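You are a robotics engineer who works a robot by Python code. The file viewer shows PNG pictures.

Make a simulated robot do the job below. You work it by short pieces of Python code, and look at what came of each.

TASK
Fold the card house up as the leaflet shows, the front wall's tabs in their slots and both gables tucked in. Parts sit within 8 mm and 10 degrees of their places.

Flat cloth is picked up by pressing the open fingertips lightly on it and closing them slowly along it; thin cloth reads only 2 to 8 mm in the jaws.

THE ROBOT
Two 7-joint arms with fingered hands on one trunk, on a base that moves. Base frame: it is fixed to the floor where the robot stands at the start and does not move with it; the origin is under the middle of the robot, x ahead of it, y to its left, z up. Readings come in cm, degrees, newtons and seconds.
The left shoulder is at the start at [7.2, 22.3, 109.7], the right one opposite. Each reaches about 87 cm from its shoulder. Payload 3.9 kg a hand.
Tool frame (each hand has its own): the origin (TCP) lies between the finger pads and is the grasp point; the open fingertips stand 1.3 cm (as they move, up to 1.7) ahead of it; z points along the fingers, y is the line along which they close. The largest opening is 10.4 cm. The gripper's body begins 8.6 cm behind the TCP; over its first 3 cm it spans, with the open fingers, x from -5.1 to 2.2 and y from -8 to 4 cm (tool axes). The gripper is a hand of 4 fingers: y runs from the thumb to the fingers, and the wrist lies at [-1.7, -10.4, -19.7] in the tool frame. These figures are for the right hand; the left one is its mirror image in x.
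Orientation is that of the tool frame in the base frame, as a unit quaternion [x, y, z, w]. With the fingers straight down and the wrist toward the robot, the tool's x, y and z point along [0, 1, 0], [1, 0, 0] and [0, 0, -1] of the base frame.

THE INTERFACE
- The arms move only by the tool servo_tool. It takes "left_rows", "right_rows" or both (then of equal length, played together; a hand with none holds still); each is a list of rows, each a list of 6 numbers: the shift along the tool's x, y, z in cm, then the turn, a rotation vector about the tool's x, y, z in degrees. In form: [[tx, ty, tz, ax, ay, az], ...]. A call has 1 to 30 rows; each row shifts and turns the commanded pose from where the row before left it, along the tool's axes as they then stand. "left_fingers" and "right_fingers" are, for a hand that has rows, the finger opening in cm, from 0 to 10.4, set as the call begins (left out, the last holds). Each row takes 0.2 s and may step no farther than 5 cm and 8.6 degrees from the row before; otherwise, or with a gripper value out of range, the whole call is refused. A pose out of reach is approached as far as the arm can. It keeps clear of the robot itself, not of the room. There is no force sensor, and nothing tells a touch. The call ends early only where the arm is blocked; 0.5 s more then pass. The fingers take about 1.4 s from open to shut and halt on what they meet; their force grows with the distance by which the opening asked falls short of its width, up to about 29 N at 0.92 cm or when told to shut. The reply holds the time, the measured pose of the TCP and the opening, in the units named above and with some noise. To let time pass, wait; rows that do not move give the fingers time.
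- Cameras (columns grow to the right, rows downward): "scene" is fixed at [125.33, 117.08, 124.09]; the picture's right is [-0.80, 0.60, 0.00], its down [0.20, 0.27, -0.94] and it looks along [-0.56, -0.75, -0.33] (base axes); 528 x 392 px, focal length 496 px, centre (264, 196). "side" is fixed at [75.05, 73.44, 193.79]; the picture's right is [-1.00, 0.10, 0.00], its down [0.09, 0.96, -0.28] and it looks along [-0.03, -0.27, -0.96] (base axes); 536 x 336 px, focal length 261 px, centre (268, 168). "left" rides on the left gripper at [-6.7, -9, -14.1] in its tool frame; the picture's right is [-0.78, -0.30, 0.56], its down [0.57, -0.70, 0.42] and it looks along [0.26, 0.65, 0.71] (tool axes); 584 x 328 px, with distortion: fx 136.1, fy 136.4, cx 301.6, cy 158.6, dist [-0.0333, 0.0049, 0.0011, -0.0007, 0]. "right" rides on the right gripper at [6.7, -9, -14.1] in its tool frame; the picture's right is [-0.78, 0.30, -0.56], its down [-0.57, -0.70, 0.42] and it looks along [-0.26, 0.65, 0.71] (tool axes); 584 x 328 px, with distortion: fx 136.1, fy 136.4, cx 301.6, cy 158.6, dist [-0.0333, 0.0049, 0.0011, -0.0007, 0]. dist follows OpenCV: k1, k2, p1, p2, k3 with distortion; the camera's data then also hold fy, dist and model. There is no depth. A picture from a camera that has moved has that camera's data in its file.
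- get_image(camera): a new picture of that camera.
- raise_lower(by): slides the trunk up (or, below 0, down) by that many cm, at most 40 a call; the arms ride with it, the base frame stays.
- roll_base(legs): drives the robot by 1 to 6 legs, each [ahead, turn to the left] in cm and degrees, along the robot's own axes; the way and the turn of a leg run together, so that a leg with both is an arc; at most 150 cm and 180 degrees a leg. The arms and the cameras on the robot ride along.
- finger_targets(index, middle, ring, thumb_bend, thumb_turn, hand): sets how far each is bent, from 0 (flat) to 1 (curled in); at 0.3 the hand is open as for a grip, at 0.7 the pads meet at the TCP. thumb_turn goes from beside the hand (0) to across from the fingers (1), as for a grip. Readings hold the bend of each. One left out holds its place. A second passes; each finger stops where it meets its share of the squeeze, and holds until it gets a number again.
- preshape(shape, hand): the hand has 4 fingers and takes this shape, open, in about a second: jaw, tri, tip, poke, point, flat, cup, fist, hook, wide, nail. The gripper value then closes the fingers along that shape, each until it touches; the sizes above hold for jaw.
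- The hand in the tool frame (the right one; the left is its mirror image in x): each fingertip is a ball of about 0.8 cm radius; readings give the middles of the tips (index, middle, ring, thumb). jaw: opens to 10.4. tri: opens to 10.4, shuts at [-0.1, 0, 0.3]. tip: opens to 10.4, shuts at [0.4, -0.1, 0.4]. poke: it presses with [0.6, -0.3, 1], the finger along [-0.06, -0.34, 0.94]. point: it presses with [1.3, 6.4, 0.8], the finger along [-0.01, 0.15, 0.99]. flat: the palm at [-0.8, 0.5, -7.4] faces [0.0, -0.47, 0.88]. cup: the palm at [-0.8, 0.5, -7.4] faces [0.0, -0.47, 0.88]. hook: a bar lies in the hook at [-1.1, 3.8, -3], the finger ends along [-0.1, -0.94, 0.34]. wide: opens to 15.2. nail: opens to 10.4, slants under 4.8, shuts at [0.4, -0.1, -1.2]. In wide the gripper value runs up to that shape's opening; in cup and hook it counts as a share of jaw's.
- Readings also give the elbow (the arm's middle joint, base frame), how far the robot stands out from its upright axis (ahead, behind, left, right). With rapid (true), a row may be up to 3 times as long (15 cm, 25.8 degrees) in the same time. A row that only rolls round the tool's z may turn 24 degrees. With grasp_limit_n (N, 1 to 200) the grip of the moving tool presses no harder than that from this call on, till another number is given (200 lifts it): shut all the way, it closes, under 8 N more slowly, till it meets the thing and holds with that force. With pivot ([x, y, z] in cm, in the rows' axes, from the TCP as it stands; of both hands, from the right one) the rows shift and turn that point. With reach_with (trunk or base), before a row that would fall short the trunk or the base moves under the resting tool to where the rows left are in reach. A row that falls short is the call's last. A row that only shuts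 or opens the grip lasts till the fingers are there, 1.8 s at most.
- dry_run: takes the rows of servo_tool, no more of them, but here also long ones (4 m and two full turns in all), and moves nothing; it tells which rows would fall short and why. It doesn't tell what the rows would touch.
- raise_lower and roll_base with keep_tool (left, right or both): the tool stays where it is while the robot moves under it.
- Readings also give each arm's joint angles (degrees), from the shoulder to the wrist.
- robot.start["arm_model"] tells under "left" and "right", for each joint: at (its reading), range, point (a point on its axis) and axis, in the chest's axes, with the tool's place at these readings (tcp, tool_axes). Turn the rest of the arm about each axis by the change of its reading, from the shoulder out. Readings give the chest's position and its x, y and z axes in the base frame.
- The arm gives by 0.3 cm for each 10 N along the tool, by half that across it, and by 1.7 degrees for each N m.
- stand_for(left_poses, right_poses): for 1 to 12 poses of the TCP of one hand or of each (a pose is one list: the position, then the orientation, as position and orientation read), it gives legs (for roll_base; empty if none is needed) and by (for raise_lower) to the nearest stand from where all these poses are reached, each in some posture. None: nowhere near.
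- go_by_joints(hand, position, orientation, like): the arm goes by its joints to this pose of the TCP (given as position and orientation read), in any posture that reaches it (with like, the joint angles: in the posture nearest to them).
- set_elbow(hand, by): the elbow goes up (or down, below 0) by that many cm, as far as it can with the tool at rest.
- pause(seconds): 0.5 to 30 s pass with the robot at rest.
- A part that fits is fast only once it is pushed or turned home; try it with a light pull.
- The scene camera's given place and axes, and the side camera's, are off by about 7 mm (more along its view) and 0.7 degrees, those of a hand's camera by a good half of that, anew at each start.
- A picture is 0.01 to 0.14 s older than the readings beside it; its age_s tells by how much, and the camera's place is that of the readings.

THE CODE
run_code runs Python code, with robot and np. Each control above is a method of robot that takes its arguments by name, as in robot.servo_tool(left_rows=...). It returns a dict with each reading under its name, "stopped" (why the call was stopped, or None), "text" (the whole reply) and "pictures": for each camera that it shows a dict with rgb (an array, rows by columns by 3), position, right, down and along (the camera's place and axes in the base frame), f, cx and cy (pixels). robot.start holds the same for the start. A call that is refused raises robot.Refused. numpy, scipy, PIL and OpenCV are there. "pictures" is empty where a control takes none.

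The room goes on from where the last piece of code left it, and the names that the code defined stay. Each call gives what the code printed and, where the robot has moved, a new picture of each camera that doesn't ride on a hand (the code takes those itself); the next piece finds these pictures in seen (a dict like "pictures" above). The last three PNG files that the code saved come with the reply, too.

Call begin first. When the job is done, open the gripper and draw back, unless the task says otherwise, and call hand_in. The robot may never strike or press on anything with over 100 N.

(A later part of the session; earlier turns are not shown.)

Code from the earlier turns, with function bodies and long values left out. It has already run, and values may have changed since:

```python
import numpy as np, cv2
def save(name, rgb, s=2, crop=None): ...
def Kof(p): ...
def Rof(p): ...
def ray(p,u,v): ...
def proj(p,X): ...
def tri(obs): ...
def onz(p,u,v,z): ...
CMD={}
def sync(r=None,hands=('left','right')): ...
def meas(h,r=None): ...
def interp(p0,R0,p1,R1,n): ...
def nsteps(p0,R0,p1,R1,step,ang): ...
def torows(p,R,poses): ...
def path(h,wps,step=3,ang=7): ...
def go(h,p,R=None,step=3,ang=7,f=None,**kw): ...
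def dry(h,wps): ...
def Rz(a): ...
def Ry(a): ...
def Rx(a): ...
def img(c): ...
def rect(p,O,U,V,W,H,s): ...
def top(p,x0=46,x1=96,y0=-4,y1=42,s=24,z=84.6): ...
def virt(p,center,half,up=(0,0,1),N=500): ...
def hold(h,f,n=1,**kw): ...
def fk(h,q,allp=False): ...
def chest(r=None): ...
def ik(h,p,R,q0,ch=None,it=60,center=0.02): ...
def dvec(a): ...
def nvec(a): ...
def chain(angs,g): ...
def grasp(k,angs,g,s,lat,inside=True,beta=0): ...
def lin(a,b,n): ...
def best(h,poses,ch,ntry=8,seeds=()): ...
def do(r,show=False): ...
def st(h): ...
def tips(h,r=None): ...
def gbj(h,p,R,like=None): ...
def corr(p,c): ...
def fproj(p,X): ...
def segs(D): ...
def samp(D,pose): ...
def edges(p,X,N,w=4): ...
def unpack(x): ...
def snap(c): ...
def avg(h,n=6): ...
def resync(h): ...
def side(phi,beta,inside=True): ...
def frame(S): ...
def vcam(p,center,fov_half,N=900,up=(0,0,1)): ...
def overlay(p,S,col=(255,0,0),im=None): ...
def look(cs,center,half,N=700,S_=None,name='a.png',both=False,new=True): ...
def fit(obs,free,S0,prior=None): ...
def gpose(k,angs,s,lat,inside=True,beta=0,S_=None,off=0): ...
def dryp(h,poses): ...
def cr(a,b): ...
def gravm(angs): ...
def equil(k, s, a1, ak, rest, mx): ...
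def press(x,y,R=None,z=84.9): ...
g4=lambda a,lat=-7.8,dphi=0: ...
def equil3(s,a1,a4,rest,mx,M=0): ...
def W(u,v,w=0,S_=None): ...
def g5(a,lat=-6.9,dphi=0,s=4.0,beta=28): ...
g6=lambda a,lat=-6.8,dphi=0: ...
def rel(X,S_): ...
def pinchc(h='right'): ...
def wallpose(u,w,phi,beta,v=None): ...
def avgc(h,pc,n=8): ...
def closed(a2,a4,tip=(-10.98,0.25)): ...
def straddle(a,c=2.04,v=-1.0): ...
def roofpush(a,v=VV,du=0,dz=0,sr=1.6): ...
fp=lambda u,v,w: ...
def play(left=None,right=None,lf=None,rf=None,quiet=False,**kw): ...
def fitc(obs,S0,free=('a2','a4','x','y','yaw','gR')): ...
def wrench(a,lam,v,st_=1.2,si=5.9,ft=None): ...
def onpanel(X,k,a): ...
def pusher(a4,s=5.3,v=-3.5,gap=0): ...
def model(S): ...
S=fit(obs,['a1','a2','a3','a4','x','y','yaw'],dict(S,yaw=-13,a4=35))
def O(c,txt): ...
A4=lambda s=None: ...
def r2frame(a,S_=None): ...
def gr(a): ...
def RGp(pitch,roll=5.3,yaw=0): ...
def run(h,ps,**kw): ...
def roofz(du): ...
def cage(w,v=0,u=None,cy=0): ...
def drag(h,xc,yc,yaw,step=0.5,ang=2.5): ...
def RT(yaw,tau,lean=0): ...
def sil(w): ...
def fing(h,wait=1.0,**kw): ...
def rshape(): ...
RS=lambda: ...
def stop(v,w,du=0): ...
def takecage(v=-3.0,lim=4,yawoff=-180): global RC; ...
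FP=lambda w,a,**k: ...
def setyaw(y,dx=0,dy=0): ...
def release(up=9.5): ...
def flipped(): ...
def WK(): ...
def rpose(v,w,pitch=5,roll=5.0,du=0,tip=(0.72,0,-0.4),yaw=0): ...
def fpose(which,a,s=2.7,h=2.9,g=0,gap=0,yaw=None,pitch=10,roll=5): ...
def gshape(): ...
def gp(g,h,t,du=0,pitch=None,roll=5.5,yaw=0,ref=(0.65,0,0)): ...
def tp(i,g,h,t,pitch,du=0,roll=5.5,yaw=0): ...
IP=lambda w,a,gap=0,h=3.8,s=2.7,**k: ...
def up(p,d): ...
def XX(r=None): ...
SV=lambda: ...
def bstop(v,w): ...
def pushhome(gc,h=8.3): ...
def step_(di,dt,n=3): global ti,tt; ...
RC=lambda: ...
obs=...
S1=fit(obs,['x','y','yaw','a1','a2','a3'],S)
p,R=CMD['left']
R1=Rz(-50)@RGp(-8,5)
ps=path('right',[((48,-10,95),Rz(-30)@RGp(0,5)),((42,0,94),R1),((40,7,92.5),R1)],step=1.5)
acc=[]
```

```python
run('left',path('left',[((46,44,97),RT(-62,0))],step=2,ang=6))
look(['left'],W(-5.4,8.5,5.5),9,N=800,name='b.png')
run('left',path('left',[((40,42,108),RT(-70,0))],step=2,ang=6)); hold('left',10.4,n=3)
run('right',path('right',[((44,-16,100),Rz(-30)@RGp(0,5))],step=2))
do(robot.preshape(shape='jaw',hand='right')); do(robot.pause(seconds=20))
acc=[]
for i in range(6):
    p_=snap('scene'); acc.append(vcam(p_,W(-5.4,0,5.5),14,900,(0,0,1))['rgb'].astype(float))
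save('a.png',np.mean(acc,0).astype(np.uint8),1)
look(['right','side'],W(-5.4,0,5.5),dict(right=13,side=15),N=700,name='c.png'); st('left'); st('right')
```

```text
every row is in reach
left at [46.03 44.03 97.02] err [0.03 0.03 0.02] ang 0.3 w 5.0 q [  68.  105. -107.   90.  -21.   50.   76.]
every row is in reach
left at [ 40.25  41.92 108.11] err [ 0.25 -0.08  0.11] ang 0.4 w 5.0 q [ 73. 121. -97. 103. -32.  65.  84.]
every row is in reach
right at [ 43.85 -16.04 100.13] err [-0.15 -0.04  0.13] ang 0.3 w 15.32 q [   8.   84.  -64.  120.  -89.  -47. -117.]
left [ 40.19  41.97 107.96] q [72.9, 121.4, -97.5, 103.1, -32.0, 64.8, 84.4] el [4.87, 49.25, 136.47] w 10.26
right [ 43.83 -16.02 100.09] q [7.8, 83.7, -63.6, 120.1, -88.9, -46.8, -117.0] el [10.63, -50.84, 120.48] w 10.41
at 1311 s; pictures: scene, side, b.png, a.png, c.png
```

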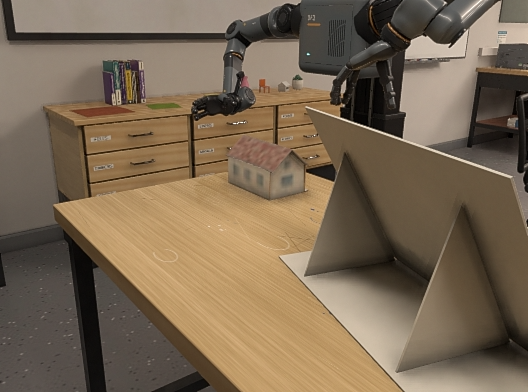

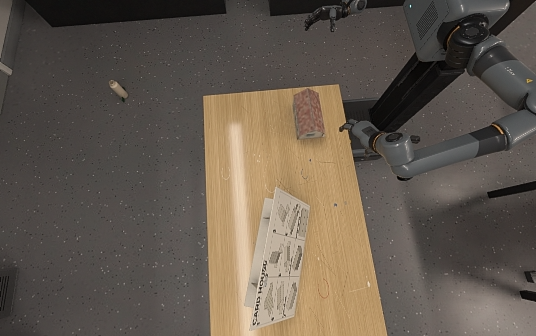

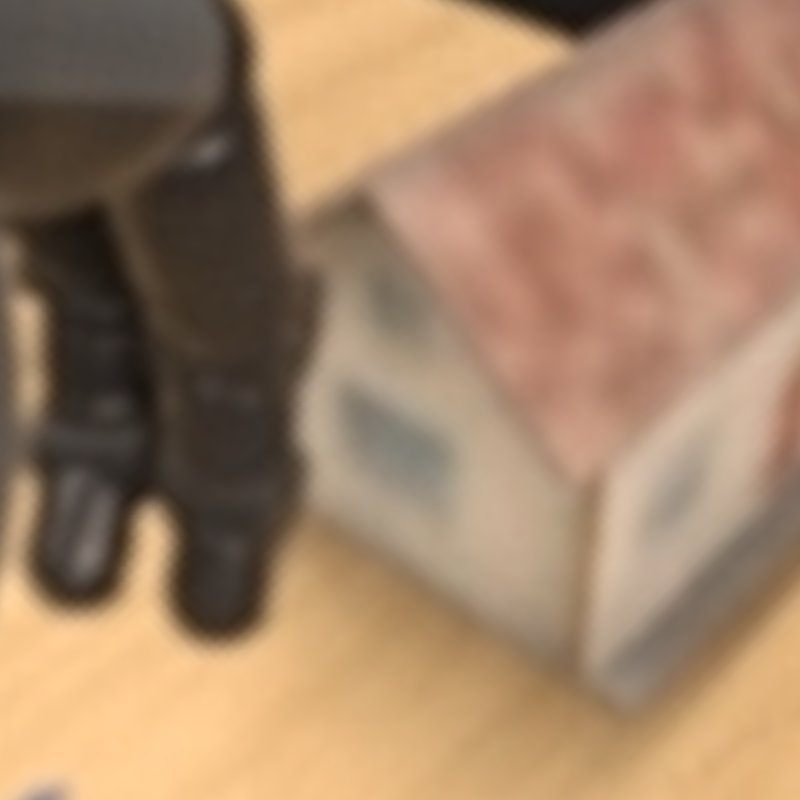

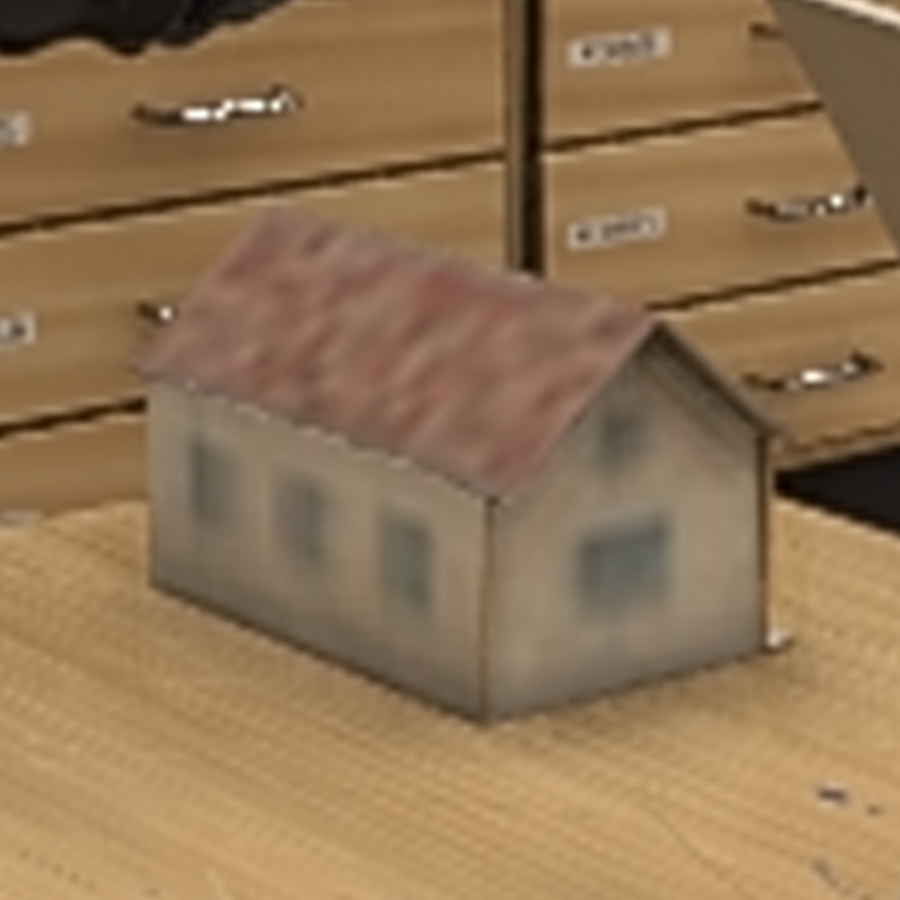

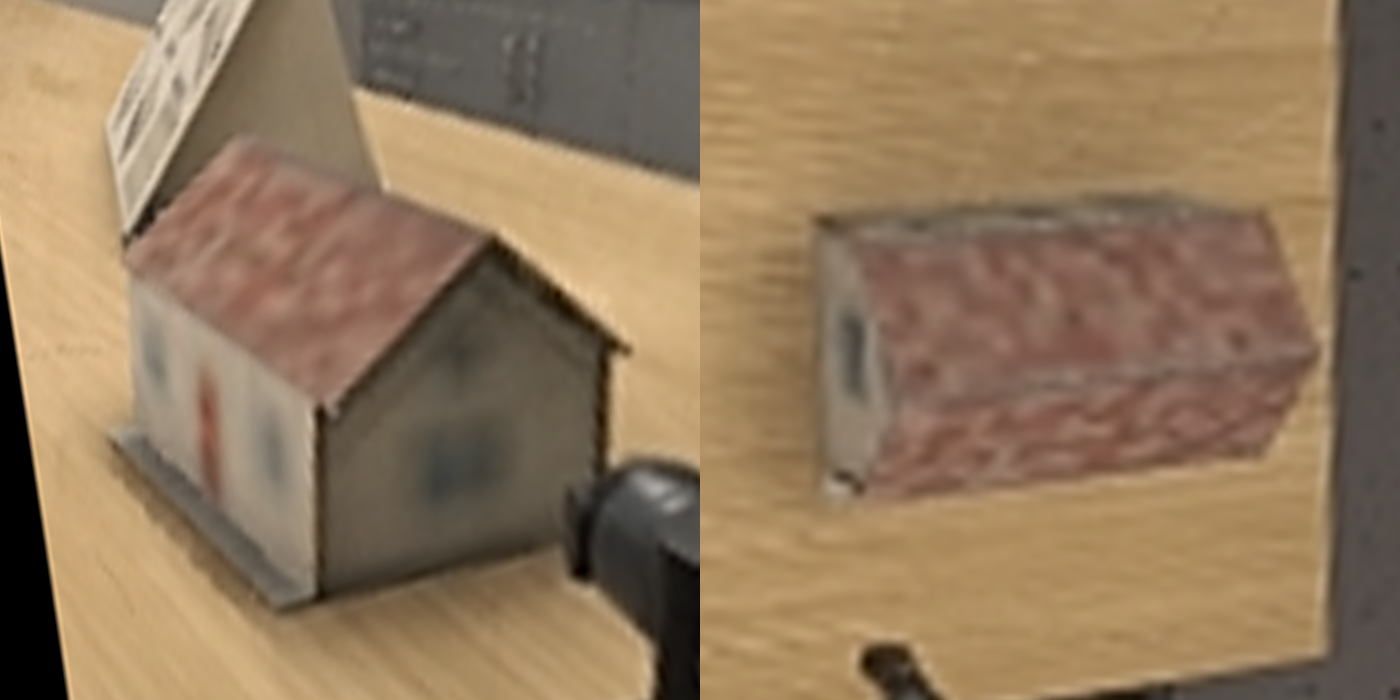

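```python
a=[robot.start['pictures'][c]['rgb'] for c in ('side','scene')]; b=[robot.get_image(camera=c)['pictures'][c]['rgb'] for c in ('side','scene')]
save('a.png',np.vstack([np.hstack([a[0][:,:528],b[0][:,:528]]),np.hstack([a[1],b[1]])]),1.5)
```

```text
at 1311 s; pictures: a.png
```

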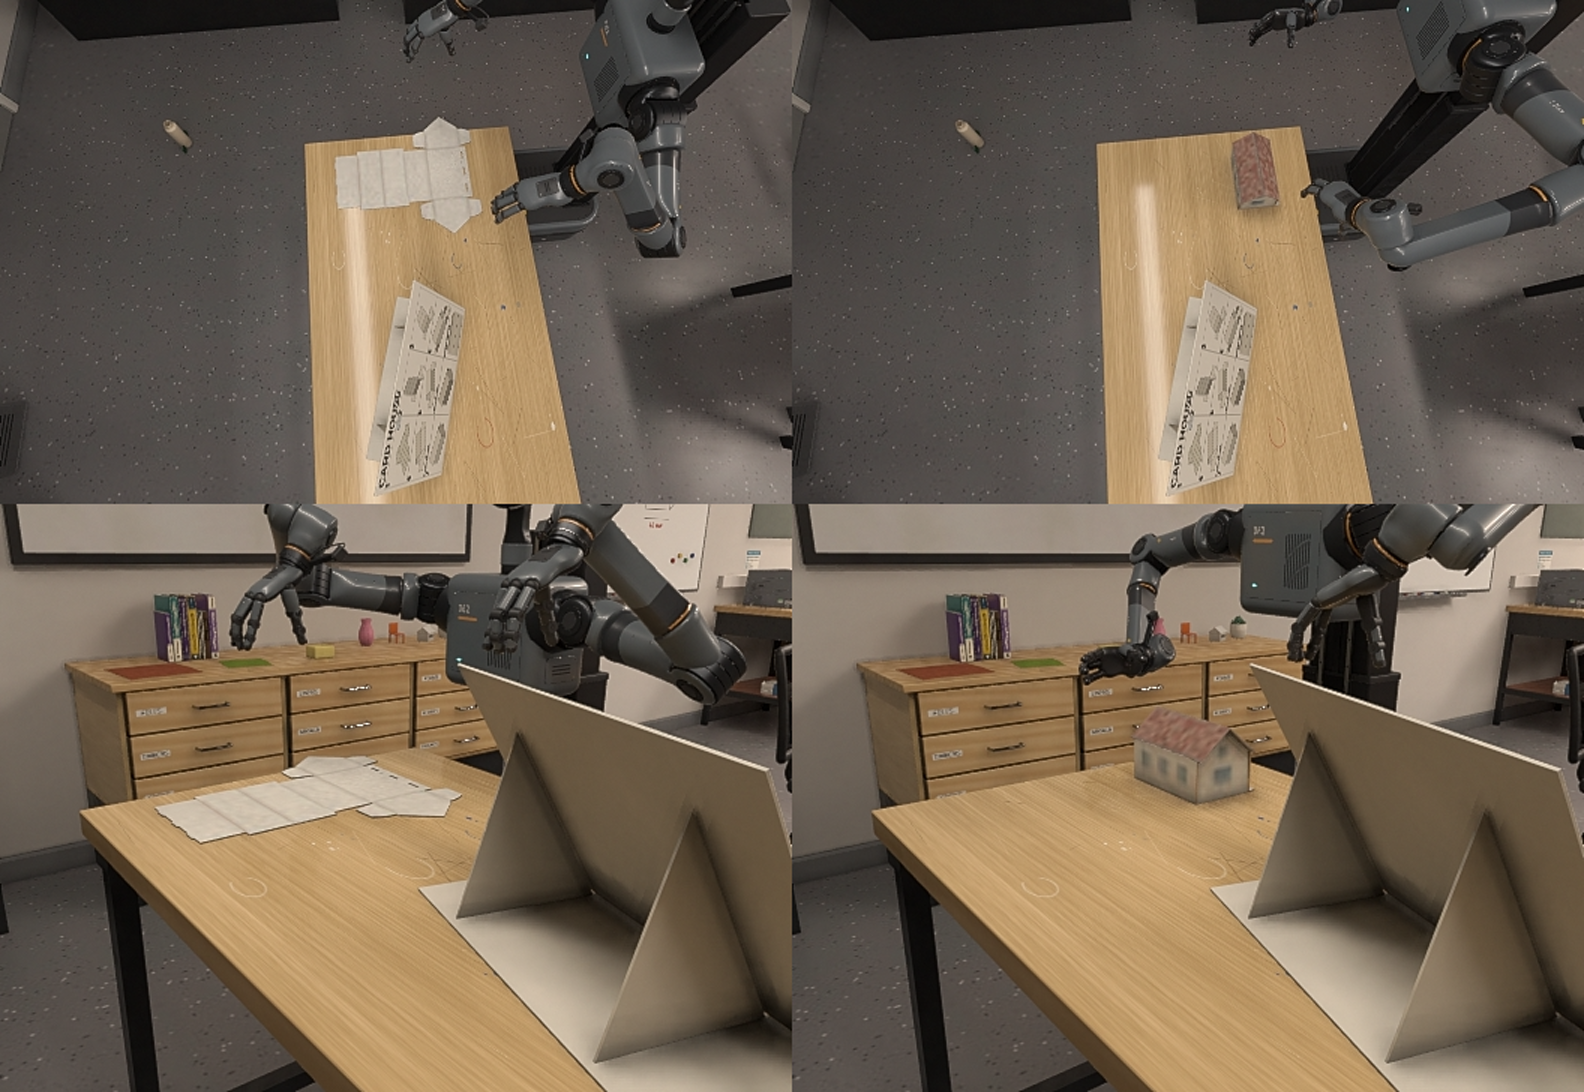

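Request:
hand_in()

```text
Handed in.
```

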